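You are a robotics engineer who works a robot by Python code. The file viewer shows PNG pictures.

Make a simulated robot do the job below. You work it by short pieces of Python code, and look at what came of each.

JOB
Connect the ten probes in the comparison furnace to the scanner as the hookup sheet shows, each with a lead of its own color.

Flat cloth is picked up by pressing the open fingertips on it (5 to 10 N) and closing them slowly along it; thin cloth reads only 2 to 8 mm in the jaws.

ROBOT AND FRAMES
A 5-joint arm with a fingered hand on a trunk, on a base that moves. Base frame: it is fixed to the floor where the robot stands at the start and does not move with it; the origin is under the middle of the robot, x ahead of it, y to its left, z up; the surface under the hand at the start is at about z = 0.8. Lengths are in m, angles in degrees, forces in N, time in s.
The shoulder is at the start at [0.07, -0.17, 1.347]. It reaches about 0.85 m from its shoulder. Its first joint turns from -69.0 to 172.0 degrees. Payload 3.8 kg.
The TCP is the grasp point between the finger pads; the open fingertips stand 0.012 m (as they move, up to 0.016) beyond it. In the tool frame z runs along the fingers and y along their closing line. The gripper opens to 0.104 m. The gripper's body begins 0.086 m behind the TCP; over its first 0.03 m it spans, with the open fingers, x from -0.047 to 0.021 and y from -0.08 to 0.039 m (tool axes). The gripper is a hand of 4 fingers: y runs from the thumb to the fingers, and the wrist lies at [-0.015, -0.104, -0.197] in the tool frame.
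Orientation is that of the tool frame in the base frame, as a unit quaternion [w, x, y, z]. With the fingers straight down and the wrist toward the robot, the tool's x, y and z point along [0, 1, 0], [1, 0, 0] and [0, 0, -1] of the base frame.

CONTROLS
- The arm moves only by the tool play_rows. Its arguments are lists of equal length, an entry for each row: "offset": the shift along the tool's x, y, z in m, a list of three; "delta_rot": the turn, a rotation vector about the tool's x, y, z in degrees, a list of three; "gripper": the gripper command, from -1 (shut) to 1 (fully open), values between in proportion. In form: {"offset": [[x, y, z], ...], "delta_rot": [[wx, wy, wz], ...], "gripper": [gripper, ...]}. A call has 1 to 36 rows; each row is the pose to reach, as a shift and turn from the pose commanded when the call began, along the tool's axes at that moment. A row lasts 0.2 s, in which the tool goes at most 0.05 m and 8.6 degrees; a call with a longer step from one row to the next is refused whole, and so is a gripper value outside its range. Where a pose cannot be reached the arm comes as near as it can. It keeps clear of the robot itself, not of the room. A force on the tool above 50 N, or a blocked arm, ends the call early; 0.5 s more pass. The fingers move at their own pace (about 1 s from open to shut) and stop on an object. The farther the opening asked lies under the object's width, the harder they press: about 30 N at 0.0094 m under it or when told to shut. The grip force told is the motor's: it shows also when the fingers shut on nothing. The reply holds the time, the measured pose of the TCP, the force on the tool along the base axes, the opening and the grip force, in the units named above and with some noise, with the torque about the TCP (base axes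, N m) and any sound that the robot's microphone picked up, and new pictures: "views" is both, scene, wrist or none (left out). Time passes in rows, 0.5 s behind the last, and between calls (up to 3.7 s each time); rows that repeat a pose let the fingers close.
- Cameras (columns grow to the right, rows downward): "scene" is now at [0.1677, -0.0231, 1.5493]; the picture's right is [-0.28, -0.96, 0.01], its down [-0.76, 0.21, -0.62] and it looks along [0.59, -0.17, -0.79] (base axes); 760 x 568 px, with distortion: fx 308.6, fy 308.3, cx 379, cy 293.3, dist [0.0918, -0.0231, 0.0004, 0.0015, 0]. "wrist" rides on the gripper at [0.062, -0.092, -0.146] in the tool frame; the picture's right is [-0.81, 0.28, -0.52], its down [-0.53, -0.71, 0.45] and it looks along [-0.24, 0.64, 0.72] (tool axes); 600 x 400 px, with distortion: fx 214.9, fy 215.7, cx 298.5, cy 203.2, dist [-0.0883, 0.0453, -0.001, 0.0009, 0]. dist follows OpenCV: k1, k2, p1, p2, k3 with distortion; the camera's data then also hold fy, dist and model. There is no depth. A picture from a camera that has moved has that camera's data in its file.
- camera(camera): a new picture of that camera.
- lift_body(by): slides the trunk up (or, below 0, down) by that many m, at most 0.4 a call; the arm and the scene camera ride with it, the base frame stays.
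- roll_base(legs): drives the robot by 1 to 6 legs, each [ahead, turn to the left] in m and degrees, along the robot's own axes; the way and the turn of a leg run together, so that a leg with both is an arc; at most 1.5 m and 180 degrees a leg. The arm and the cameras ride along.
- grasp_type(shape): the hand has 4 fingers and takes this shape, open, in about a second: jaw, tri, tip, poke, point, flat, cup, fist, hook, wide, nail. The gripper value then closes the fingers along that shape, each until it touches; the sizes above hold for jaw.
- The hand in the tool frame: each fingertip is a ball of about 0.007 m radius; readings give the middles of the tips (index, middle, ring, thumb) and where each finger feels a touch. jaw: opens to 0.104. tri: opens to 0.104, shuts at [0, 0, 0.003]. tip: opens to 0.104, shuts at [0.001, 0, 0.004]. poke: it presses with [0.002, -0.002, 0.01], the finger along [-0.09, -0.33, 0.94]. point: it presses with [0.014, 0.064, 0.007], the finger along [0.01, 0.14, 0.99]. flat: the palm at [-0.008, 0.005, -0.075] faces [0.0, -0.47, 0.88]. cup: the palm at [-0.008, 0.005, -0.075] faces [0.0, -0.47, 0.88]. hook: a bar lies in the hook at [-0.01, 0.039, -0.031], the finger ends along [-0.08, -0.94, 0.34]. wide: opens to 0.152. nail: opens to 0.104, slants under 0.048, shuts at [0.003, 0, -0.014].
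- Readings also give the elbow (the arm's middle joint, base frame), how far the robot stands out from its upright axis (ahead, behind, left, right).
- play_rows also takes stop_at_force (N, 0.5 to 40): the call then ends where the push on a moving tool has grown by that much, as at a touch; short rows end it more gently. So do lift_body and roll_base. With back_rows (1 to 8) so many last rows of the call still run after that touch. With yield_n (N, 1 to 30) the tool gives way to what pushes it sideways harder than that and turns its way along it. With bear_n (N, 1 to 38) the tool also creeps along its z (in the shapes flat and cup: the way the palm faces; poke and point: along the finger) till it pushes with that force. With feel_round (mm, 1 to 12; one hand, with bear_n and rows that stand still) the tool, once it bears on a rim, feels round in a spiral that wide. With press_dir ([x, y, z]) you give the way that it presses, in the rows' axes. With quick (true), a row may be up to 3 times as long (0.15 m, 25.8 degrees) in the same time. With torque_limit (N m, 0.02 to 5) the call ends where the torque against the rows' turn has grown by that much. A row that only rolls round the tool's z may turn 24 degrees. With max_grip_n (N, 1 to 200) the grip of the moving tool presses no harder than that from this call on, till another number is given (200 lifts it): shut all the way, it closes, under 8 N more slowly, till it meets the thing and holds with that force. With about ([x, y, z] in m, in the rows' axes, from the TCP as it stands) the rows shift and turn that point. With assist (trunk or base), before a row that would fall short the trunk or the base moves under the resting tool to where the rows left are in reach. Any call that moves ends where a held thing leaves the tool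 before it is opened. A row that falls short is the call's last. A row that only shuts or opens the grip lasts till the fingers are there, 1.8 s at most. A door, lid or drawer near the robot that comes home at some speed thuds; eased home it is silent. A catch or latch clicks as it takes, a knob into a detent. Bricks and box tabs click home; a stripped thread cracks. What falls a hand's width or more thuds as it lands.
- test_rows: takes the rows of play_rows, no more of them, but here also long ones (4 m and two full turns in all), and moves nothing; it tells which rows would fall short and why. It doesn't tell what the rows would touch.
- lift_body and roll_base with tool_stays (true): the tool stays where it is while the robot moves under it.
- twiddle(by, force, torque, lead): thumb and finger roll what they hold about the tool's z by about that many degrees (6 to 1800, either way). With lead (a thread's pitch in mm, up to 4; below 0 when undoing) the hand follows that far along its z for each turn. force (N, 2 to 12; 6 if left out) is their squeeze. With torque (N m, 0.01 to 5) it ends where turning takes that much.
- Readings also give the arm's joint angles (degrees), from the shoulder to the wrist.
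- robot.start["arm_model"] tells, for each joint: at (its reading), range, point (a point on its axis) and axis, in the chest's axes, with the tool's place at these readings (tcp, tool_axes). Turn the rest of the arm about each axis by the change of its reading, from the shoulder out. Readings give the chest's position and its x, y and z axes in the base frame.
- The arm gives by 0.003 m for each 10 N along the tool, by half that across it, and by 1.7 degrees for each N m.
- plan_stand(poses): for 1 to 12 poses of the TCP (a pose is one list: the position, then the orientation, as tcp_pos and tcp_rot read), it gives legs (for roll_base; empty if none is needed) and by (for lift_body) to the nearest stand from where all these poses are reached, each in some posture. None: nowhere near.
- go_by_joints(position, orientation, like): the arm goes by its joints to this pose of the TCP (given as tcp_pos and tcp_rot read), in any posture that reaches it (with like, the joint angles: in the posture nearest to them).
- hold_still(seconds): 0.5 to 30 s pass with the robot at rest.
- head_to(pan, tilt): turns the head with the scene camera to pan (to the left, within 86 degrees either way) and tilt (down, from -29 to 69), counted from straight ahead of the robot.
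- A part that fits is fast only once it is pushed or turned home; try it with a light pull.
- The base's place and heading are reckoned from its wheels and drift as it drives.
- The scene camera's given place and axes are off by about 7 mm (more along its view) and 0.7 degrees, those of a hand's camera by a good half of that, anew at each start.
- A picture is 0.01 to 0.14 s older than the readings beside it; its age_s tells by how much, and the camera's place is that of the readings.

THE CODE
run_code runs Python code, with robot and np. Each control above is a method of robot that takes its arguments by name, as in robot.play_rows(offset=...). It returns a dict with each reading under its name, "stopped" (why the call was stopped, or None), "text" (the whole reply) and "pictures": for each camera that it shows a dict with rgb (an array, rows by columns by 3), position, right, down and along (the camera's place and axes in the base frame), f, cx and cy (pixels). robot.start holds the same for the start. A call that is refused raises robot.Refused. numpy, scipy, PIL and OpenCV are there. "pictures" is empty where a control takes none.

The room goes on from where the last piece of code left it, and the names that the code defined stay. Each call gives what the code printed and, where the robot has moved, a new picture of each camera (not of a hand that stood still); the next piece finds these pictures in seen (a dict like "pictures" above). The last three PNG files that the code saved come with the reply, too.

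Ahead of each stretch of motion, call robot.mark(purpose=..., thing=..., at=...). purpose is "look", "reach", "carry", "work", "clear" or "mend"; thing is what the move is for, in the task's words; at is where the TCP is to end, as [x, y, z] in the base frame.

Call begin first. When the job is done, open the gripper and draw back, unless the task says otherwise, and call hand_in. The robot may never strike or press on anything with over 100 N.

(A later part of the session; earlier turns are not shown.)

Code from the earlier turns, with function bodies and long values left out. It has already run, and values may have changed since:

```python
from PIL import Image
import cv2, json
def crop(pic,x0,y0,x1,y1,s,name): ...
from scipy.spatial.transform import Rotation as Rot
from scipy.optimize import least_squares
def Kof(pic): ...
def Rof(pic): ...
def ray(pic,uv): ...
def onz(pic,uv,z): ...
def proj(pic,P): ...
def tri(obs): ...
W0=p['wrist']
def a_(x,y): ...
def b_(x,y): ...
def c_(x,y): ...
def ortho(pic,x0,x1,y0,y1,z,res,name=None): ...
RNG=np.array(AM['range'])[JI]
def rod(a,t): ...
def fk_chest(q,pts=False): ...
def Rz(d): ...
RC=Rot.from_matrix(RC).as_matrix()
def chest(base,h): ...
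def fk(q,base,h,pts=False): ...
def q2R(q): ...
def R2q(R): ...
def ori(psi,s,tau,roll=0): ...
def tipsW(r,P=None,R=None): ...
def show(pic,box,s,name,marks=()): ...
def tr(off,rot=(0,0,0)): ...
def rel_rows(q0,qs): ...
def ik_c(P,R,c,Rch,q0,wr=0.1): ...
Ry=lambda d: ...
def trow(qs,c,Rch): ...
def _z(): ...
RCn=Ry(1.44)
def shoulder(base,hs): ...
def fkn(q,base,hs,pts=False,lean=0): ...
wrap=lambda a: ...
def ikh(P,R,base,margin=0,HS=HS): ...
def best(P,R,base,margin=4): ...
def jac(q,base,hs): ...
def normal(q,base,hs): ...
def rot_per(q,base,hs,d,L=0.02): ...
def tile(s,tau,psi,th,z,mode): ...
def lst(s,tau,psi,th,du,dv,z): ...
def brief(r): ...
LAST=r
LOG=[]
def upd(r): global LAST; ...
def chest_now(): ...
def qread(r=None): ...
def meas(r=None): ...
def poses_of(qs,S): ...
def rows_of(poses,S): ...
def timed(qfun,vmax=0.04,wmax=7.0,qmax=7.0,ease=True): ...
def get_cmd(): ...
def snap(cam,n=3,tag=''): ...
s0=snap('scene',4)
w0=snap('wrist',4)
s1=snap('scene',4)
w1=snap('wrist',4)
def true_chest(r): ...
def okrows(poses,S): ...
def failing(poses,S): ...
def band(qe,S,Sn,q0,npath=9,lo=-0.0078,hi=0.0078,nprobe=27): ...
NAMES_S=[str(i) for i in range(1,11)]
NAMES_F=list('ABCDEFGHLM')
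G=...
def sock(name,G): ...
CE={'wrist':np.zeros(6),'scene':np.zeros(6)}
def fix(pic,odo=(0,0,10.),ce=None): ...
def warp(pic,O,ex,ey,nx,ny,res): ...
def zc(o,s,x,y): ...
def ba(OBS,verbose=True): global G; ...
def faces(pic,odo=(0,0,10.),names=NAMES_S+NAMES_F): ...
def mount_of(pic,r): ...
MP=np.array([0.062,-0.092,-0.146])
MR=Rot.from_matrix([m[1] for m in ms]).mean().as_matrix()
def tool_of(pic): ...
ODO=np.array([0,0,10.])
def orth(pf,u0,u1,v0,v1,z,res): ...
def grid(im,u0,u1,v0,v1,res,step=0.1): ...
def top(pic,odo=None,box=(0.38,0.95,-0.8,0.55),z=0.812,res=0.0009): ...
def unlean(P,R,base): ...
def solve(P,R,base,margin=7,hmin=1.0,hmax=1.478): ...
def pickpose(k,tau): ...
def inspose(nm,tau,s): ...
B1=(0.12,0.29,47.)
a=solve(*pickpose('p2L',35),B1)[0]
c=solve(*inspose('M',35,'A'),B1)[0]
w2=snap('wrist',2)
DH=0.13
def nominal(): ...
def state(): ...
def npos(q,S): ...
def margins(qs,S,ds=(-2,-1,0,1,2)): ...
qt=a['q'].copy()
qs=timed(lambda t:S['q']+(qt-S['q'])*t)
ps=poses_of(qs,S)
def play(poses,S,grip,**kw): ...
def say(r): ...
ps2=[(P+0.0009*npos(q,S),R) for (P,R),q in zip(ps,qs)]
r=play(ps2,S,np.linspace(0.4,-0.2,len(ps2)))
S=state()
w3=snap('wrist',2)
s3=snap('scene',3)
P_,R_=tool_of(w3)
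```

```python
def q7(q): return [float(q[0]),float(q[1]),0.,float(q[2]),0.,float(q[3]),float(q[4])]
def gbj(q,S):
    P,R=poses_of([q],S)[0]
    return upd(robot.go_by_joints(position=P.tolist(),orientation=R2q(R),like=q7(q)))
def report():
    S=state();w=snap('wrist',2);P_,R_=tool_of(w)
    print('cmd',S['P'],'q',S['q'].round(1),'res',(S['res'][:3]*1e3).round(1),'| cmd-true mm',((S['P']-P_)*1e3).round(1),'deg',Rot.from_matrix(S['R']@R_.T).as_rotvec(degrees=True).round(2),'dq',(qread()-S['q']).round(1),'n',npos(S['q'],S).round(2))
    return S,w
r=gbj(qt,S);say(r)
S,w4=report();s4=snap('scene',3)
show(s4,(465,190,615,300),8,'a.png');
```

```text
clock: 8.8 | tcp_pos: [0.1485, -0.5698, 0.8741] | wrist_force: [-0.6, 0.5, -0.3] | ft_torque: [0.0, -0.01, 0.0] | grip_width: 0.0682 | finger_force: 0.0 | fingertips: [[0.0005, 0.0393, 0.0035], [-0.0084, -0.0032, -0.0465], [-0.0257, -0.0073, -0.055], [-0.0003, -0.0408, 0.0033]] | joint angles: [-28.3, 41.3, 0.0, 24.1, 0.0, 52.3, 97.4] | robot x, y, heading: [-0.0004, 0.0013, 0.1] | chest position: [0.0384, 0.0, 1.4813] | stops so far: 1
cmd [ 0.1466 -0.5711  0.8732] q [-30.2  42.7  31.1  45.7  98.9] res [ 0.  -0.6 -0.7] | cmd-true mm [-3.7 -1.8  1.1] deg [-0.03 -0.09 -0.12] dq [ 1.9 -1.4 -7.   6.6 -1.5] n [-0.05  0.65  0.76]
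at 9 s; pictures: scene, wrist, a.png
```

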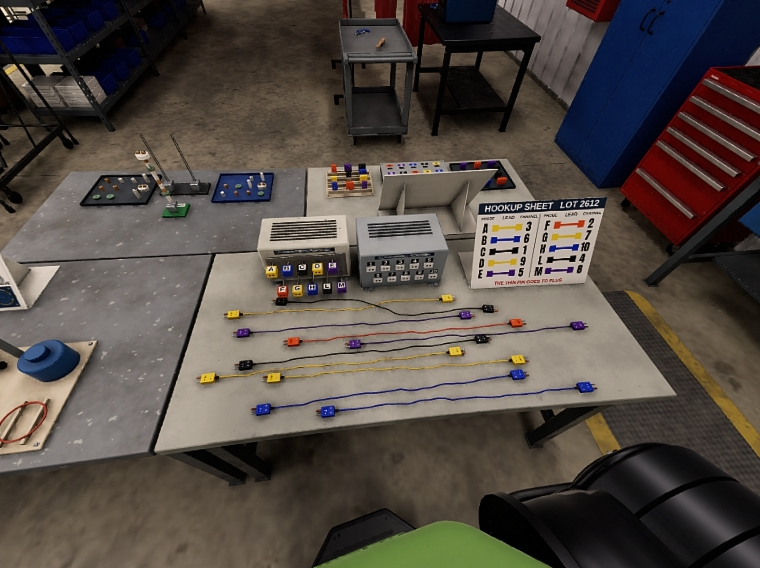

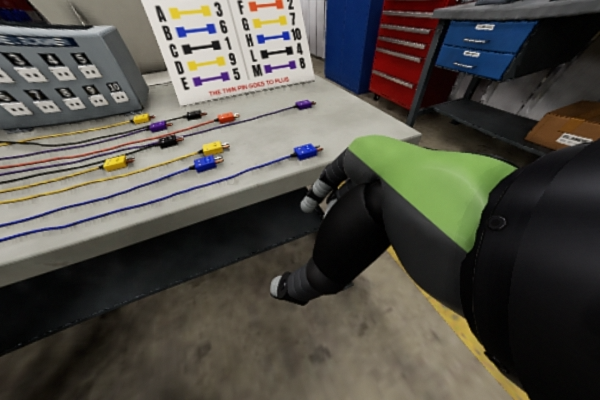

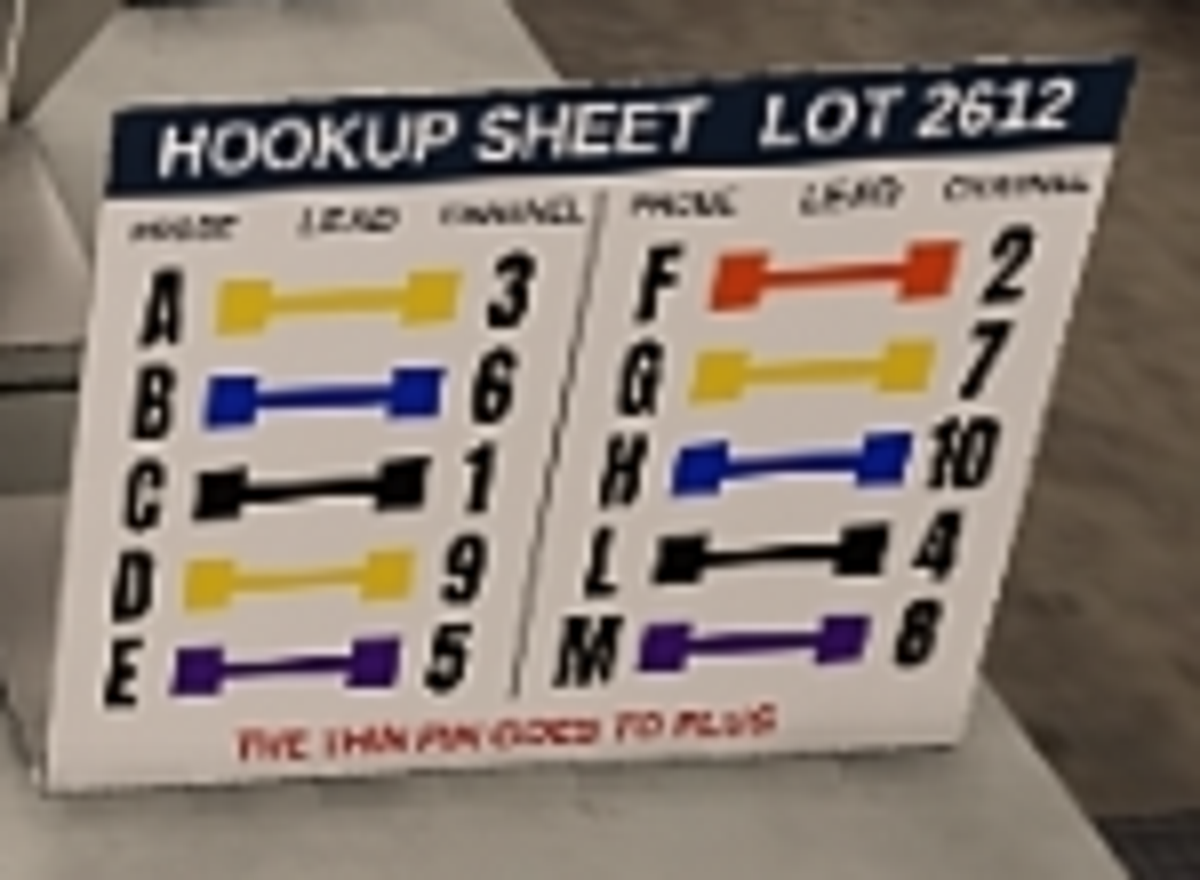

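```python
from scipy.ndimage import gaussian_filter
def find_holes(pf,k,search=0.004,res=0.00025,which=(1,1)):
    O,R=sock(k,G);uv=proj(pf,O)
    if not(4<uv[0]<pf['rgb'].shape[1]-4 and 4<uv[1]<pf['rgb'].shape[0]-4) or (O-pf['position'])@pf['along']<0.03: return None
    tw,th=int(0.022/res)|1,int(0.011/res)|1;m=int(search/res)
    im=warp(pf,O,-R[:,1],-R[:,2],tw+2*m,th+2*m,res).astype(np.float32)
    ch={'A':0,'D':0,'G':0,'F':0,'B':2,'H':2,'E':2,'M':2}.get(k)
    g=im.mean(2) if ch is None else im[...,ch]
    dist=np.linalg.norm(O-pf['position']);sg=np.hypot(0.0012,0.55*dist/pf['f'])
    X,Y=np.meshgrid((np.arange(tw)-tw//2)*res,(np.arange(th)-th//2)*res)
    T=-(0.8*np.exp(-((X+G['hs']/2)**2+Y**2)/2/sg**2)+np.exp(-((X-G['hs']/2)**2+Y**2)/2/sg**2)).astype(np.float32)
    c=cv2.matchTemplate(np.ascontiguousarray(g),T,cv2.TM_CCOEFF_NORMED);j,i=np.unravel_index(c.argmax(),c.shape)
    if i in(0,2*m) or j in(0,2*m): return None
    sub=lambda a,b,d:0.5*(a-d)/(a-2*b+d)
    dx=(i-m+sub(c[j,i-1],c[j,i],c[j,i+1]))*res;dy=(j-m+sub(c[j-1,i],c[j,i],c[j+1,i]))*res
    return proj(pf,O-R[:,1]*dx-R[:,2]*dy),float(c.max()),dx,dy
def detect(pic,odo,names=NAMES_S+NAMES_F,thr=0.78,search=0.004):
    pf=fix(pic,odo);out=[]
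    for k in names:
        d=find_holes(pf,k,search)
        if d and d[1]>thr: out.append((k,)+d)
    return out
OBS=[]
for nm,pic in dict(W0=W0,w0=w0,w1=w1,w2=w2,w3=w3,w4=w4,s0=s0,s1=s1,s3=s3,s4=s4).items():
    d=detect(pic,ODO,search=0.006)
    print(nm,[(k,round(c,2),round(dx*1e3,1),round(dy*1e3,1)) for k,uv,c,dx,dy in d])
    OBS+=[(pic,k,uv) for k,uv,c,dx,dy in d]
ba(OBS)
pf=fix(w4)
for z in (0.1,0.2,0.3): print(z,onz(pf,[(2,355),(150,298),(315,231)],z))
print(onz(pf,[(2,262),(200,202),(330,167)],0.8))
```

```text
W0 [('1', 0.93, np.float64(-0.2), np.float64(0.7)), ('2', 0.94, np.float64(0.0), np.float64(0.7)), ('3', 0.95, np.float64(0.0), np.float64(0.9)), ('6', 0.93, np.float64(-0.2), np.float64(1.5)), ('7', 0.93, np.float64(-0.1), np.float64(1.5)), ('8', 0.89, np.float64(-0.2), np.float64(1.8)), ('B', 0.92, np.float64(-0.2), np.float64(-0.9)), ('D', 0.96, np.float64(-0.3), np.float64(-0.2)), ('E', 0.95, np.float64(-0.6), np.float64(-0.0)), ('F', 0.87, np.float64(-0.8), np.float64(-0.5)), ('G', 0.95, np.float64(-0.6), np.float64(-0.3)), ('H', 0.88, np.float64(-0.8), np.float64(0.1)), ('M', 0.87, np.float64(-0.9), np.float64(0.7))]
w0 [('1', 0.94, np.float64(2.3), np.float64(2.1)), ('2', 0.94, np.float64(2.2), np.float64(2.4)), ('3', 0.94, np.float64(2.3), np.float64(2.4)), ('6', 0.92, np.float64(2.7), np.float64(2.9)), ('7', 0.93, np.float64(2.5), np.float64(3.1)), ('8', 0.9, np.float64(2.6), np.float64(3.2)), ('B', 0.9, np.float64(2.5), np.float64(0.8)), ('D', 0.96, np.float64(2.3), np.float64(1.4)), ('E', 0.95, np.float64(2.1), np.float64(1.9)), ('F', 0.9, np.float64(2.2), np.float64(1.0)), ('G', 0.94, np.float64(2.2), np.float64(1.2)), ('H', 0.82, np.float64(2.1), np.float64(1.6)), ('M', 0.82, np.float64(1.8), np.float64(2.2))]
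w1 [('1', 0.95, np.float64(-0.3), np.float64(0.4)), ('2', 0.96, np.float64(-0.0), np.float64(0.5)), ('3', 0.95, np.float64(-0.2), np.float64(0.2)), ('4', 0.94, np.float64(0.1), np.float64(0.3)), ('5', 0.93, np.float64(-0.0), np.float64(0.3)), ('6', 0.95, np.float64(0.1), np.float64(0.8)), ('7', 0.95, np.float64(0.2), np.float64(0.8)), ('8', 0.93, np.float64(0.1), np.float64(0.8)), ('9', 0.93, np.float64(-0.1), np.float64(0.5)), ('10', 0.89, np.float64(0.2), np.float64(0.4)), ('B', 0.88, np.float64(0.2), np.float64(-0.3)), ('D', 0.96, np.float64(0.1), np.float64(0.1)), ('E', 0.95, np.float64(-0.2), np.float64(0.4)), ('F', 0.92, np.float64(-0.1), np.float64(0.2)), ('G', 0.96, np.float64(0.1), np.float64(0.2)), ('H', 0.89, np.float64(-0.2), np.float64(0.5)), ('M', 0.91, np.float64(-0.2), np.float64(0.8))]
w2 [('1', 0.93, np.float64(-1.9), np.float64(0.9)), ('2', 0.91, np.float64(-1.7), np.float64(1.0)), ('3', 0.92, np.float64(-1.5), np.float64(1.1)), ('4', 0.93, np.float64(-1.5), np.float64(1.3)), ('5', 0.92, np.float64(-1.2), np.float64(2.0)), ('6', 0.92, np.float64(-1.9), np.float64(1.6)), ('7', 0.91, np.float64(-1.5), np.float64(2.4)), ('8', 0.92, np.float64(-1.5), np.float64(2.4)), ('9', 0.94, np.float64(-1.5), np.float64(2.0)), ('10', 0.93, np.float64(-1.6), np.float64(2.0)), ('A', 0.94, np.float64(-1.2), np.float64(-1.9)), ('D', 0.92, np.float64(-1.7), np.float64(-0.8)), ('E', 0.81, np.float64(-1.8), np.float64(-0.1)), ('F', 0.85, np.float64(-2.0), np.float64(-1.0)), ('G', 0.92, np.float64(-2.1), np.float64(-1.0))]
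w3 [('1', 0.95, np.float64(-1.4), np.float64(-1.2)), ('2', 0.94, np.float64(-1.3), np.float64(-1.0)), ('3', 0.95, np.float64(-0.9), np.float64(-1.0)), ('4', 0.94, np.float64(-1.1), np.float64(-1.0)), ('5', 0.92, np.float64(-0.9), np.float64(-0.8)), ('6', 0.92, np.float64(-1.0), np.float64(-0.9)), ('7', 0.92, np.float64(-1.0), np.float64(-0.4)), ('8', 0.91, np.float64(-1.1), np.float64(-0.9)), ('9', 0.92, np.float64(-0.9), np.float64(-0.3)), ('10', 0.9, np.float64(-0.9), np.float64(-0.6)), ('D', 0.96, np.float64(-0.6), np.float64(-2.1)), ('E', 0.91, np.float64(-0.9), np.float64(-1.8)), ('M', 0.84, np.float64(-1.3), np.float64(-1.3))]
w4 []
s0 [('1', 0.96, np.float64(0.6), np.float64(1.3)), ('2', 0.96, np.float64(0.7), np.float64(0.8)), ('3', 0.96, np.float64(0.4), np.float64(0.8)), ('4', 0.95, np.float64(-0.2), np.float64(1.0)), ('5', 0.97, np.float64(-0.2), np.float64(1.2)), ('6', 0.92, np.float64(0.7), np.float64(0.8)), ('7', 0.94, np.float64(0.7), np.float64(1.0)), ('8', 0.93, np.float64(0.3), np.float64(1.0)), ('9', 0.92, np.float64(0.1), np.float64(0.9)), ('10', 0.95, np.float64(-0.1), np.float64(0.0)), ('A', 0.97, np.float64(0.1), np.float64(0.4)), ('D', 0.94, np.float64(0.4), np.float64(0.7)), ('F', 0.89, np.float64(0.1), np.float64(0.8)), ('G', 0.97, np.float64(0.2), np.float64(0.1))]
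s1 [('1', 0.96, np.float64(0.2), np.float64(1.2)), ('2', 0.97, np.float64(0.1), np.float64(0.8)), ('3', 0.96, np.float64(-0.1), np.float64(0.8)), ('4', 0.95, np.float64(-0.5), np.float64(1.1)), ('5', 0.96, np.float64(-0.6), np.float64(1.2)), ('6', 0.93, np.float64(0.5), np.float64(0.7)), ('7', 0.94, np.float64(0.5), np.float64(1.0)), ('8', 0.94, np.float64(0.1), np.float64(1.1)), ('9', 0.93, np.float64(-0.2), np.float64(0.8)), ('10', 0.94, np.float64(-0.6), np.float64(0.1)), ('A', 0.97, np.float64(-0.2), np.float64(0.7)), ('D', 0.94, np.float64(0.1), np.float64(0.6)), ('F', 0.92, np.float64(-0.2), np.float64(1.0)), ('G', 0.97, np.float64(-0.1), np.float64(0.4))]
s3 [('1', 0.92, np.float64(-0.2), np.float64(2.5)), ('2', 0.91, np.float64(-0.7), np.float64(2.3)), ('3', 0.9, np.float64(-0.5), np.float64(1.5)), ('4', 0.92, np.float64(-0.8), np.float64(2.0)), ('5', 0.9, np.float64(-1.0), np.float64(2.0)), ('6', 0.85, np.float64(-0.2), np.float64(2.9)), ('7', 0.85, np.float64(-0.6), np.float64(1.6)), ('8', 0.87, np.float64(-0.9), np.float64(0.4)), ('9', 0.87, np.float64(-0.6), np.float64(2.2)), ('10', 0.83, np.float64(-0.9), np.float64(1.7)), ('A', 0.85, np.float64(-0.9), np.float64(0.9)), ('D', 0.9, np.float64(-0.8), np.float64(1.0)), ('F', 0.82, np.float64(-1.4), np.float64(2.8)), ('G', 0.94, np.float64(-0.8), np.float64(0.8))]
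s4 [('1', 0.93, np.float64(0.3), np.float64(1.7)), ('2', 0.94, np.float64(-0.3), np.float64(1.0)), ('3', 0.93, np.float64(-0.2), np.float64(1.2)), ('4', 0.92, np.float64(-0.5), np.float64(1.5)), ('5', 0.93, np.float64(-0.7), np.float64(0.9)), ('6', 0.95, np.float64(0.2), np.float64(1.9)), ('7', 0.95, np.float64(-0.5), np.float64(1.1)), ('8', 0.9, np.float64(-0.3), np.float64(1.3)), ('9', 0.9, np.float64(-0.5), np.float64(1.8)), ('10', 0.95, np.float64(-1.0), np.float64(1.1)), ('A', 0.97, np.float64(-0.4), np.float64(0.8)), ('D', 0.97, np.float64(-0.4), np.float64(1.1)), ('F', 0.91, np.float64(-0.8), np.float64(1.9)), ('G', 0.94, np.float64(-0.5), np.float64(1.4))]
{'sx': (0.8856, 0.0025), 'sy': (-0.1466, 0.0019), 'syaw': (0.8209, 0.2111), 'szu': (0.9022, 0.0022), 'szl': (0.842, 0.0022), 'pitch': (0.0505, 0.0001), 'soff': (-0.0252, 0.0002), 'fx': (0.8862, 0.0031), 'fy': (0.1875, 0.002), 'fyaw': (0.8081, 0.1882), 'fzu': (0.9009, 0.0023), 'fzl': (0.8398, 0.0023), 'foff': (-0.0251, 0.0005), 'fdl': (-0.0402, 0.0004)} {'wrist': array([-0.0054,  0.0021,  0.0011,  0.1111,  0.0483, -0.251 ]), 'scene': array([-0.0031,  0.0081, -0.0144,  0.3315,  0.3344, -0.7795])} rms px 0.3028842047598449
0.1 [[ 0.7518  0.4934  0.1   ]
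 [ 0.7415  0.0281  0.1   ]
 [ 0.7716 -0.8037  0.1   ]]
0.2 [[ 0.6869  0.3861  0.2   ]
 [ 0.6777 -0.0288  0.2   ]
 [ 0.7045 -0.7705  0.2   ]]
0.3 [[ 0.6219  0.2787  0.3   ]
 [ 0.6138 -0.0857  0.3   ]
 [ 0.6374 -0.7373  0.3   ]]
[[ 0.4218 -0.1999  0.8   ]
 [ 0.4246 -0.4358  0.8   ]
 [ 0.4133 -0.654   0.8   ]]
at 9 s; pictures: none, as the robot has not moved
```

```python
G.update(sx=0.884,sy=-0.147,syaw=0.,fyaw=0.,pitch=0.05,soff=-0.025,foff=-0.025,fdl=-0.04)
def fix2(pic,odo,ce,pe):
    pf=fix(pic,odo,ce);R=Rot.from_rotvec(np.radians(pe[3:])).as_matrix()@Rof(pf)
    return dict(pf,position=pf['position']+pe[:3],right=R[:,0],down=R[:,1],along=R[:,2])
def ba2(groups,GK=('szu','szl','fx','fy','fzu','fzl','fdl','fyaw')):
    # groups: list of (odo0, [(pic,k,uv)])
    pics=[];[pics.append(o[0]) for g in groups for o in g[1] if not any(o[0] is x for x in pics)]
    idx={id(x):i for i,x in enumerate(pics)};n=len(GK);ng=len(groups)
    x0=np.r_[[G[k] for k in GK],CE['wrist'],CE['scene'],np.ravel([g[0] for g in groups]),np.zeros(6*len(pics))]
    def f(x):
        g=dict(G,**dict(zip(GK,x[:n])));ce={'wrist':x[n:n+6],'scene':x[n+6:n+12]};od=x[n+12:n+12+3*ng].reshape(-1,3);pe=x[n+12+3*ng:].reshape(-1,6);r=[]
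        SP={k:sock(k,g)[0] for k in NAMES_S+NAMES_F}
        for gi,(o0,obs) in enumerate(groups):
            for pic in pics:
                ob=[o for o in obs if o[0] is pic]
                if ob: r.append(((proj(fix2(pic,od[gi],ce[pic['cam']],pe[idx[id(pic)]]),[SP[o[1]] for o in ob])-np.array([o[2] for o in ob]).squeeze())/0.15).ravel())
        f.m=sum(len(x_) for x_ in r)
        return np.r_[np.concatenate(r),ce['wrist']/np.r_[[.0025]*3,[.25]*3],ce['scene']/np.r_[.004,.004,.006,[.4]*3],(pe/np.r_[[.001]*3,[.1]*3]).ravel()]
    s=least_squares(f,x0,x_scale='jac');x=s.x;sd=np.sqrt(np.diag(np.linalg.inv(s.jac.T@s.jac)))
    G.update(zip(GK,x[:n]));CE['wrist']=x[n:n+6];CE['scene']=x[n+6:n+12]
    print({k:(round(float(v),4),round(float(e),4)) for k,v,e in zip(GK,x,sd)},CE,sd[n:n+6],'rms px',np.sqrt(np.mean(s.fun[:f.m]**2))*0.15)
    print('pe rms',np.sqrt((x[n+12+3*ng:].reshape(-1,6)**2).mean(0)))
    return x[n+12:n+12+3*ng].reshape(-1,3)
OBS0=OBS
ODO=ba2([(ODO,OBS0)])[0];print(ODO)
pf=fix(w4,ODO);Image.fromarray(np.vstack([faces(w4,ODO,NAMES_S),top(s4)[:,:1500]])).save('a.png')
```

```text
{'szu': (0.9062, 0.0023), 'szl': (0.8463, 0.0024), 'fx': (0.8881, 0.0006), 'fy': (0.1831, 0.0003), 'fzu': (0.9061, 0.0024), 'fzl': (0.8461, 0.0024), 'fdl': (-0.0401, 0.0002), 'fyaw': (-0.0096, 0.0902)} {'wrist': array([-0.0012,  0.002 ,  0.0014, -0.1096,  0.1117, -0.0249]), 'scene': array([-0.0017, -0.0018, -0.009 , -0.1072,  0.6212, -0.5065])} [0.0018 0.0017 0.0023 0.15   0.1366 0.1373] rms px 0.059345425773091015
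pe rms [0.0002 0.0004 0.0003 0.0635 0.0175 0.0348]
[0.003  0.0127 9.551 ]
at 9 s; pictures: a.png
```

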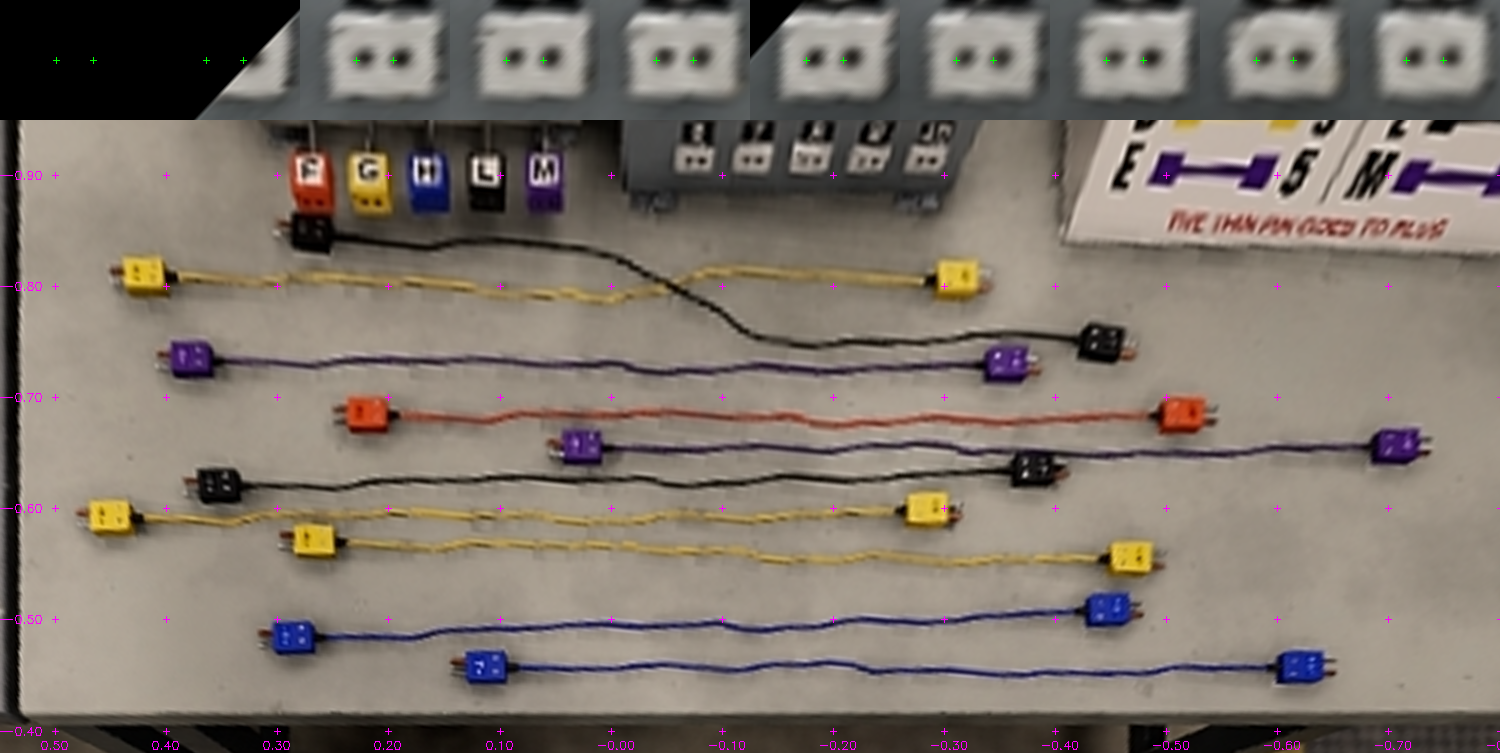

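```python
OBS0+=[(w4,k,uv) for k,uv,c,dx,dy in detect(w4,ODO)]
ODO=ba2([(ODO,OBS0)])[0];print(ODO);GROUPS=[(ODO.copy(),OBS0)]
def base_odo():
    bx,by,_=LAST['robot x, y, heading'];X=np.array(LAST['chest axes'])[0];return np.array([bx,by,np.degrees(np.arctan2(X[1],X[0]))])
def base_w():
    b=base_odo();xy=Rz(ODO[2])[:2,:2]@b[:2]+ODO[:2];return np.array([xy[0],xy[1],float(wrap(b[2]+ODO[2]))])
def w2o(P,R=None):
    Q=Rz(ODO[2]);p_=Q.T@(np.array(P)-np.array([ODO[0],ODO[1],0]));return p_ if R is None else (p_,Q.T@R)
def o2w(P,R=None):
    Q=Rz(ODO[2]);p_=Q@np.array(P)+np.array([ODO[0],ODO[1],0]);return p_ if R is None else (p_,Q@R)
def legs_to(B,back=None):
    b=base_w();d=np.array(B[:2])-b[:2];L=np.linalg.norm(d);a_=np.degrees(np.arctan2(d[1],d[0]))
    if back is None: back=abs(wrap(a_-b[2]))>90
    if back: a_=a_+180;L=-L
    return [[0.,float(wrap(a_-b[2]))],[float(L),0.],[0.,float(wrap(B[2]-a_))]]
lg=legs_to(B1);print(base_w(),lg)
r=upd(robot.roll_base(legs=lg));say(r)
r=upd(robot.head_to(pan=-62,tilt=50));say(r)
print(base_w())
S,w5=report();s5=snap('scene',3)
for pic in (s5,w5): print([(k,round(c,2),round(float(dx)*1e3,1),round(float(dy)*1e3,1)) for k,uv,c,dx,dy in detect(pic,ODO,search=0.012)])
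Image.fromarray(np.vstack([faces(s5,ODO),faces(w5,ODO)])).save('a.png')
```

```text
{'szu': (0.9056, 0.0021), 'szl': (0.8456, 0.0021), 'fx': (0.8881, 0.0006), 'fy': (0.1831, 0.0003), 'fzu': (0.9055, 0.0021), 'fzl': (0.8455, 0.0021), 'fdl': (-0.0401, 0.0002), 'fyaw': (-0.0127, 0.0894)} {'wrist': array([-0.0007,  0.0028,  0.0015, -0.1532,  0.0735, -0.0461]), 'scene': array([-0.0009, -0.0016, -0.0089, -0.138 ,  0.621 , -0.5216])} [0.0014 0.0014 0.0023 0.1093 0.1094 0.1118] rms px 0.058025095050514036
pe rms [0.0002 0.0004 0.0003 0.0596 0.0228 0.0338]
[0.0037 0.0137 9.5307]
[0.0031 0.0149 9.5249] [[0.0, 57.4510315042337], [0.2989122667258917, 0.0], [0.0, -19.975973637855304]]
clock: 14.7 | tcp_pos: [0.652, -0.1244, 0.8431] | wrist_force: [0.3, -0.5, -0.2] | ft_torque: [-0.01, -0.01, -0.01] | grip_width: 0.0682 | finger_force: 0.1 | fingertips: [[0.0005, 0.0393, 0.0035], [-0.0084, -0.0032, -0.0465], [-0.0257, -0.0073, -0.055], [-0.0003, -0.0408, 0.0033]] | joint angles: [-28.4, 41.0, 0.0, 30.1, 0.0, 45.1, 95.3] | robot x, y, heading: [0.1634, 0.2557, 38.0] | chest position: [0.2008, 0.2074, 1.4812] | stops so far: 1
clock: 16.2 | tcp_pos: [0.6503, -0.1208, 0.8422] | wrist_force: [-0.3, -0.2, -1.1] | ft_torque: [0.01, 0.01, 0.0] | grip_width: 0.0682 | finger_force: 0.0 | fingertips: [[0.0005, 0.0393, 0.0035], [-0.0084, -0.0032, -0.0465], [-0.0257, -0.0073, -0.055], [-0.0003, -0.0408, 0.0033]] | joint angles: [-28.6, 41.0, 0.0, 30.5, 0.0, 44.8, 95.3] | robot x, y, heading: [0.1634, 0.2557, 38.0] | chest position: [0.1998, 0.2081, 1.4798] | stops so far: 1
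[ 0.1225  0.2929 47.7735]
cmd [ 0.6328 -0.1037  0.8731] q [-30.5  42.8  31.5  45.6  99. ] res [ 0.1 -0.2 -0.3] | cmd-true mm [-18.5  17.2  32. ] deg [-0.47 -0.31 -0.48] dq [ 1.9 -1.8 -1.  -0.8 -3.7] n [-0.44  0.48  0.76]
[]
[]
at 16 s; pictures: scene, wrist, a.png
```

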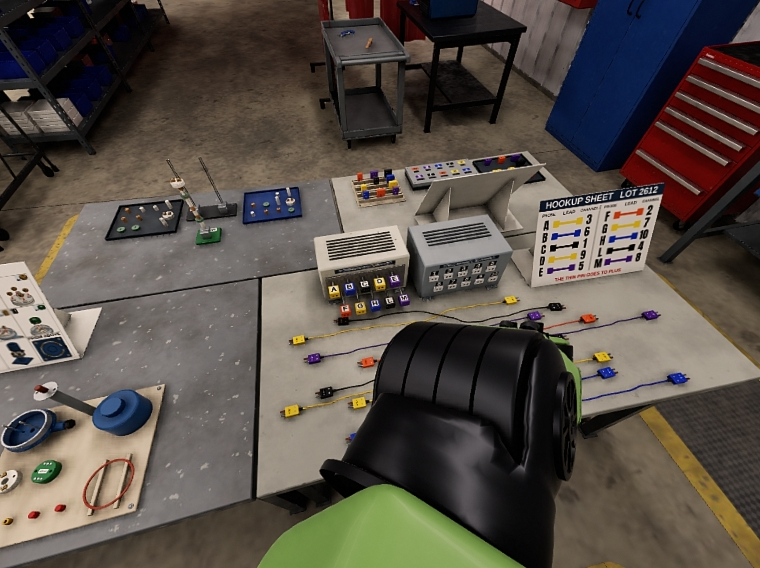

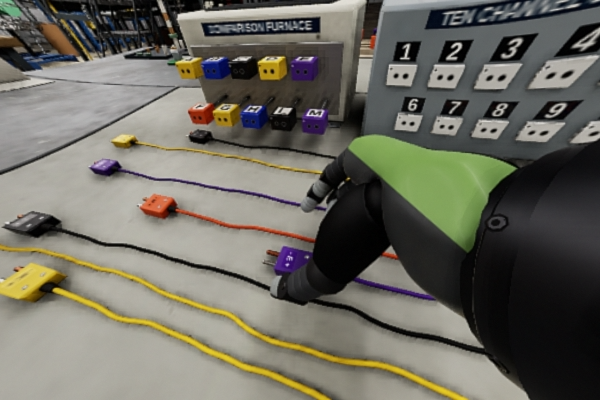

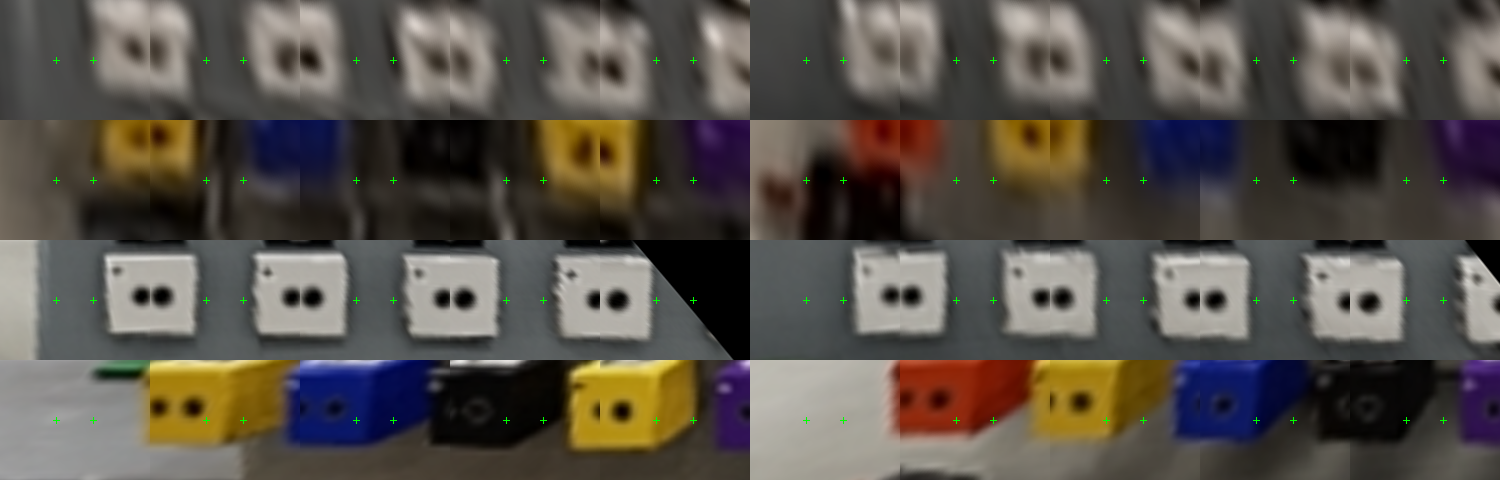

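```python
def tilt(r):
    A=np.array(r['chest axes']).T;yaw=np.degrees(np.arctan2(A[1,0],A[0,0]));return Rot.from_matrix(Rz(-yaw)@A).as_rotvec(degrees=True)[:2]
for rr in LOG: print(rr['clock'],tilt(rr).round(2),rr['chest position'],rr['robot x, y, heading'],rr['stands out'],rr['elbow'])
def sock_scores(pf,names,search,res=0.0005):
    out={}
    for k in names:
        d=find_holes(pf,k,search,res)
        if d and d[1]>0.7: out[k]=d
    return out
def fit_odo(obs,odo0,sig=(.001,.1)):
    pics=[];[pics.append(o[0]) for o in obs if not any(o[0] is x for x in pics)]
    def f(x):
        r=[]
        for i,pic in enumerate(pics):
            ob=[o for o in obs if o[0] is pic]
            r.append(((proj(fix2(pic,x[:3],None,x[3+6*i:9+6*i]),[o[1] if not isinstance(o[1],str) else sock(o[1],G)[0] for o in ob])-np.array([o[2] for o in ob]).squeeze())/0.15).ravel())
        f.m=sum(len(a) for a in r)
        return np.r_[np.concatenate(r),(x[3:].reshape(-1,6)/np.r_[[sig[0]]*3,[sig[1]]*3]).ravel(),(x[:3]-odo0)/[.05,.05,3]]
    s=least_squares(f,np.r_[odo0,np.zeros(6*len(pics))],x_scale=np.r_[.01,.01,1,np.tile([.001]*3+[.1]*3,len(pics))],loss='soft_l1',f_scale=2)
    return s.x[:3],s.x[3:].reshape(-1,6),np.sqrt(np.mean(s.fun[:f.m]**2))*0.15
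# first guess from the pictures: sockets appear about 25 mm to the right
od=ODO+np.array([0,0.025,0])
for it in range(3):
    obs=[(pic,k,uv) for pic in (s5,w5) for k,uv,c,dx,dy in detect(pic,od,search=0.012 if it<2 else 0.004,thr=0.72)]
    od,pe,rms=fit_odo(obs,od);print(len(obs),od,pe,rms)
ODO=od;GROUPS.append((ODO.copy(),obs));print(base_w())
Image.fromarray(np.vstack([faces(s5,ODO),faces(w5,ODO)])).save('a.png')
show(w5,(240,180,360,320),8,'b.png',[(proj(w5,tipsW(LAST,*tool_of(w5))),(255,0,0))]);
```

```text
2.6 [-0.02  1.47] [0.0344, 0.0005, 1.3507] [-0.0004, 0.0013, 0.1] [0.583, 0.271, 0.309, 0.561] [0.1706, -0.4907, 1.4152]
4.4 [-0.    1.43] [0.0379, -0.0009, 1.4816] [-0.0004, 0.0013, 0.1] [0.586, 0.271, 0.309, 0.563] [0.1702, -0.4884, 1.5437]
6.2 [0.03 1.43] [0.0368, -0.0001, 1.4827] [-0.0004, 0.0013, 0.1] [0.569, 0.271, 0.309, 0.584] [0.1124, -0.507, 1.4836]
8.8 [0.03 1.43] [0.0384, 0.0, 1.4813] [-0.0004, 0.0013, 0.1] [0.278, 0.271, 0.309, 0.652] [-0.0223, -0.3952, 1.2391]
14.7 [2.24 0.05] [0.2008, 0.2074, 1.4812] [0.1634, 0.2557, 38.0] [0.272, 0.272, 0.309, 0.679] [0.3847, -0.0714, 1.2418]
16.2 [2.25 0.01] [0.1998, 0.2081, 1.4798] [0.1634, 0.2557, 38.0] [0.272, 0.272, 0.309, 0.679] [0.3847, -0.0714, 1.2418]
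27 [ 0.      0.0161 11.0307] [[ 0.     -0.0002 -0.     -0.0366  0.0077 -0.0307]
 [-0.      0.0002 -0.0004 -0.0585  0.0489  0.0225]] 0.050179476957516754
30 [-0.0001  0.0161 11.0333] [[-0.0001 -0.0002  0.0001 -0.0335  0.0045 -0.0351]
 [ 0.0001  0.0002 -0.0004 -0.059   0.0497  0.0232]] 0.05251897935225486
30 [-0.0001  0.0161 11.0329] [[-0.     -0.0002  0.0001 -0.0331  0.0048 -0.0353]
 [ 0.      0.0002 -0.0004 -0.0583  0.0511  0.0237]] 0.05185854292910894
[ 0.1114  0.2984 49.2757]
at 16 s; pictures: a.png, b.png
```

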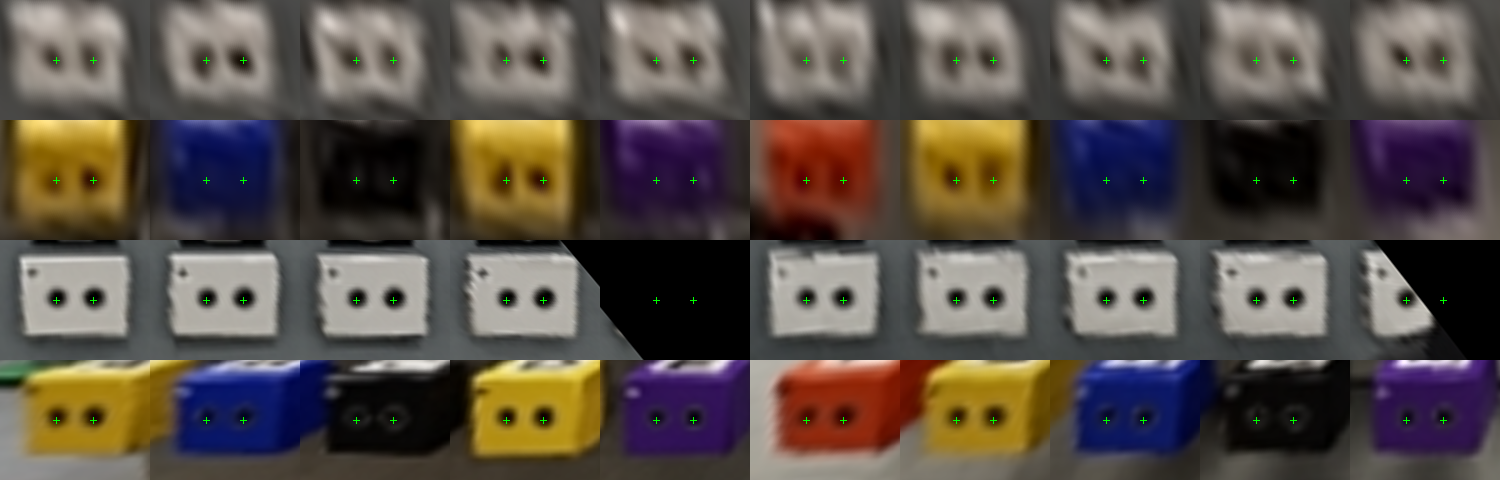

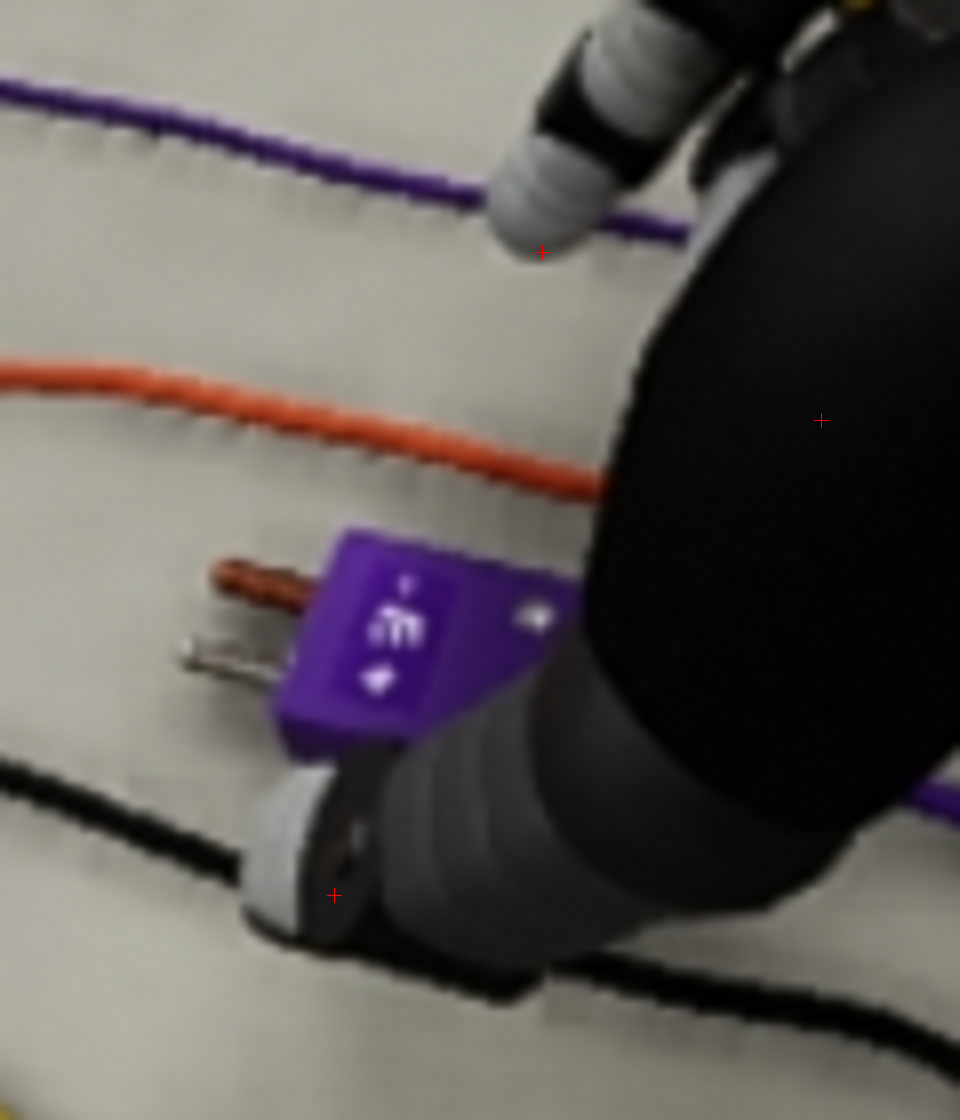

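```python
# ---- true arm frame from the chest reading
def chest_read(r): return np.array(r['chest position']),Rot.from_matrix(np.array(r['chest axes']).T).as_matrix()
offs=[];rots=[]
for pic in (w0,w1,w2,w3,w4,w5):
    rr=pic['read'];P,R=tool_of(pic);p1,R1=fk_chest(qread(rr));Rch=R@R1.T;c,Rc=chest_read(rr)
    offs.append(Rc.T@(P-Rc@RCn@p1-c));rots.append(Rot.from_matrix(Rc.T@Rch@RCn.T).as_rotvec(degrees=True))
print(np.array(offs),np.array(rots));COFF=np.mean(offs,0)
def true_frame(r=None,dh=0):
    c,Rc=chest_read(r or LAST);return c+Rc@(COFF+[0,0,dh]),Rc@RCn
WS=0.92
def predict(Pc,Rc_,q,dh=0):
    c,Rch=true_frame(dh=dh);qq,_=ik_c(Pc,Rc_,c,Rch,np.clip(q,RNG[:,0]-2,RNG[:,1]+2),wr=WS);p1,R1=fk_chest(qq);return c+Rch@p1,Rch@R1,qq
Pp,Rp,qp=predict(S['P'],S['R'],S['q']);P_,R_=tool_of(w5);print('pred-true',Pp-P_,Rot.from_matrix(Rp@R_.T).as_rotvec(degrees=True),qp-qread())
# ---- plug model: origin at the middle of the front face, x along the pins, z up
PD=dict(L=0.035,W=0.0254,H=0.0127,b=0.0015,pin=0.014)
def plug_pts(PD):
    L,W,H,b=PD['L'],PD['W'],PD['H'],PD['b'];P=[]
    for sx in (-1,1):
        for sy in (-1,1):
            for sz in (-1,1):
                for k in range(3):
                    v=np.array([L/2-b,W/2-b,H/2-b]);v[k]+=b;P.append(v*[sx,sy,sz]+[-L/2,0,0])
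    return np.array(P)
from scipy.spatial import ConvexHull
def sdist(poly,X):
    h=ConvexHull(poly);return (X@h.equations[:,:2].T+h.equations[:,2]).max(1)
def member(rgb,col):
    x=rgb.astype(float);r,g,b=x[...,0],x[...,1],x[...,2];m=x.max(2)+12
    if col=='p': return np.clip((b-g)/m/0.45+0.1,0,1)
    if col=='b': return np.clip((b-r)/m/0.55+0.1,0,1)
    if col=='y': return np.clip(((r+g)/2-b)/m/0.55-0.2,0,1)
    if col=='o': return np.clip((r-g)/m/0.5-0.05,0,1)
def lin_member(rgb,col,bg):
    x=rgb.astype(float)
    r,g,b=x[...,0],x[...,1],x[...,2]
    v={'p':g-0.25*b,'b':(r+g)/2-0.2*b,'y':b-0.2*r,'o':(g+b)/2-0.2*r,'k':(r+g+b)/3-25}[col]
    return v
def plug_overlay(pf,P,R,PD=PD):
    L,W,H=PD['L'],PD['W'],PD['H'];segs=[]
    c=np.array([[x,y,z] for x in (0,-L) for y in (-W/2,W/2) for z in (-H/2,H/2)])
    for i,j in ((0,1),(2,3),(4,5),(6,7),(0,2),(1,3),(4,6),(5,7),(0,4),(1,5),(2,6),(3,7)): segs.append(proj(pf,P+c[[i,j]]@R.T))
    for s in (-1,1): segs.append(proj(pf,P+np.array([[0,s*G['hs']/2,0],[PD['pin'],s*G['hs']/2,0]])@R.T))
    return segs
def draw(pic,box,s,segs=(),marks=(),col=(0,255,0)):
    im=show(pic,box,s,None,marks)
    for sg in segs:
        q_=((np.array(sg)+.5-box[:2])*s-.5);cv2.polylines(im,[np.round(q_*16).astype(np.int32)],False,col,1,cv2.LINE_AA,4)
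    return im
pf=fix2(w5,ODO,None,pe[1])
zb=lambda x,y: zc((240,180),8,x,y)
for z in (0.811,0.813): print(z,onz(pf,[zb(349,529),zb(275,712)],z),onz(pf,[zb(213,573),zb(181,652),zb(315,597),zb(280,674)],z-0.0063),onz(pf,[zb(295,762)],z-0.0127))
print(o2w(P_),proj(pf,o2w(tipsW(LAST,P_,R_))),[zb(550,200),zb(300,850)])
```

```text
[[ 0.0335  0.0002  0.0036]
 [ 0.0341  0.0004  0.0028]
 [ 0.0329  0.0023  0.0027]
 [ 0.0346 -0.0003  0.0031]
 [ 0.0339 -0.0004  0.0025]
 [ 0.0347 -0.0004  0.0035]] [[-0.013   0.0362 -0.0421]
 [ 0.0372  0.0695 -0.0282]
 [ 0.1854  0.1101 -0.119 ]
 [ 0.1267  0.0593 -0.0292]
 [ 0.0847 -0.004   0.0037]
 [ 0.1557 -0.0235 -0.0106]]
pred-true [-0.0016 -0.001   0.0002] [-0.0293 -0.0913  0.0123] [-0.0095  0.0357 -0.2957  0.3868  0.1041]
0.811 [[0.6708 0.0428 0.811 ]
 [0.6455 0.0429 0.811 ]] [[0.6638 0.0593 0.8047]
 [0.6525 0.0589 0.8047]
 [0.664  0.0457 0.8047]
 [0.653  0.0461 0.8047]] [0.6455 0.0423 0.7983]
0.813 [[0.6696 0.0422 0.813 ]
 [0.6447 0.0422 0.813 ]] [[0.6628 0.0585 0.8067]
 [0.6516 0.0581 0.8067]
 [0.663  0.045  0.8067]
 [0.6521 0.0455 0.8067]] [0.6447 0.0417 0.8003]
Traceback (most recent call last):
  File "code34", line 53, in <module>
    print(o2w(P_),proj(pf,o2w(tipsW(LAST,P_,R_))),[zb(550,200),zb(300,850)])
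                          ~~~^^^^^^^^^^^^^^^^^^^
  File "code32", line 11, in o2w
    Q=Rz(ODO[2]);p_=Q@np.array(P)+np.array([ODO[0],ODO[1],0]);return p_ if R is None else (p_,Q@R)
                    ~^~~~~~~~~~~~
ValueError: matmul: Input operand 1 has a mismatch in its core dimension 0, with gufunc signature (n?,k),(k,m?)->(n?,m?) (size 4 is different from 3)
at 16 s; pictures: none, as the robot has not moved
```

```python
def o2w(P,R=None):
    Q=Rz(ODO[2]);p_=np.array(P)@Q.T+np.array([ODO[0],ODO[1],0]);return p_ if R is None else (p_,Q@R)
def camtool(ce=None):
    ce=CE['wrist'] if ce is None else ce
    R=MR@Rot.from_rotvec(np.radians(ce[3:])).as_matrix()
    return dict(w5,position=MP+MR@ce[:3],right=R[:,0],down=R[:,1],along=R[:,2])
print('tips proj',proj(camtool(),LAST['fingertips']),[zb(550,200),zb(300,850)])
def handmask(pic,tips):
    x=pic['rgb'].astype(int);dark=((x.max(2)<115)&(x.max(2)-x.min(2)<16)).astype(np.uint8)
    dark=cv2.morphologyEx(dark,cv2.MORPH_OPEN,np.ones((7,7),np.uint8));m=cv2.dilate(dark,np.ones((5,5),np.uint8))
    ct=camtool()
    for t in (tips[0],tips[3]):
        uv=proj(ct,t)+TIPOFF;d=np.linalg.norm(np.array(t)-ct['position']);cv2.circle(m,(int(round(uv[0])),int(round(uv[1]))),int(0.0095/d*215+1.5),1,-1)
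    return m>0
TIPOFF=np.array([0,-2.5])
def pose6(x,P0,R0): return P0+R0@x[:3],R0@Rot.from_rotvec(np.radians(x[3:6])).as_matrix()
def fit_plug(pf,col,P0,R0,sig,mask=None,PD=PD,dims=False,mem=None):
    mem=member(pf['rgb'],col) if mem is None else mem
    x=np.zeros(9);sig=np.r_[sig,[.002,.001,.001] if dims else [1e-6]*3]
    for blur,w in ((2.5,9),(1.0,4),(0.55,3)):
        pd=lambda x:dict(PD,L=PD['L']+x[6],W=PD['W']+x[7],H=PD['H']+x[8])
        P,R=pose6(x,P0,R0);uv=proj(pf,P+plug_pts(pd(x))@R.T);lo=np.maximum(np.floor(uv.min(0)-w-2),0).astype(int);hi=np.minimum(np.ceil(uv.max(0)+w+2),[mem.shape[1]-1,mem.shape[0]-1]).astype(int)
        X,Y=np.meshgrid(np.arange(lo[0],hi[0]+1),np.arange(lo[1],hi[1]+1));X=np.c_[X.ravel(),Y.ravel()]
        k=abs(sdist(uv,X))<w
        if mask is not None: k&=~mask[X[:,1],X[:,0]]
        X=X[k];m=mem[X[:,1],X[:,0]]
        def f(y):
            x=y*sig;P,R=pose6(x,P0,R0);d=sdist(proj(pf,P+plug_pts(pd(x))@R.T),X)
            return np.r_[(1/(1+np.exp(np.clip(d/blur*1.6,-30,30)))-m)/0.35,y]
        s=least_squares(f,x/sig,loss='soft_l1',diff_step=None,jac='3-point');x=s.x*sig
    sd=np.sqrt(np.diag(np.linalg.inv(s.jac.T@s.jac)))*sig
    return (*pose6(x,P0,R0),x,sd,np.sqrt(np.mean(s.fun[:-9]**2))*0.35)
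hm=handmask(w5,LAST['fingertips'])
ims=[]
for pic,pfx,col,k,box,msk in ((w5,pf,'p',(0.658,0.0428,90),(250,230,330,290),hm),(w5,pf,'y',(0.571,0.285,89),(0,255,80,315),None),(w5,pf,'o',(0.686,0.238,89),(120,175,200,235),None)):
    P,R,x,sd,rms=fit_plug(pfx,col,np.array([k[0],k[1],0.8055]),Rz(k[2]),[.005,.005,.0005,.3,.3,4],msk,dims=True)
    print(P,np.degrees(np.arctan2(R[1,0],R[0,0])),x[6:],sd,rms);ims.append(draw(pic,box,7,plug_overlay(pfx,P,R,dict(PD,L=PD['L']+x[6],W=PD['W']+x[7],H=PD['H']+x[8]))))
v=w5['rgb'].copy();v[hm]=v[hm]//2+np.array([120,0,0],np.uint8);ims.append(show(dict(rgb=v),(240,190,360,280),14/3,None))
Image.fromarray(np.vstack([np.hstack(ims[:2]),np.hstack(ims[2:])])).save('a.png')
```

```text
tips proj [[307.7999 207.6102]
 [343.3746 227.7397]
 [370.6522 240.9159]
 [281.7083 287.8901]] [(308.3125, 204.5625), (277.0625, 285.8125)]
[0.6587 0.0447 0.8055] 89.23109895372446 [0.     0.001  0.0001] [0.0002 0.0004 0.0005 0.2989 0.2993 0.8116 0.002  0.0004 0.0009] 0.0640816207757064
[0.5724 0.286  0.8055] 89.04081602423832 [-0.0005  0.0005  0.0006] [0.001  0.0001 0.0005 0.2784 0.2992 0.289  0.0012 0.0001 0.0008] 0.27347854756676954
[0.6871 0.2384 0.8055] 90.08012237534224 [-0.0004  0.0009  0.0016] [0.0008 0.0004 0.0005 0.2917 0.2974 0.6842 0.0005 0.0003 0.0004] 0.21945432296513176
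at 16 s; pictures: a.png
```

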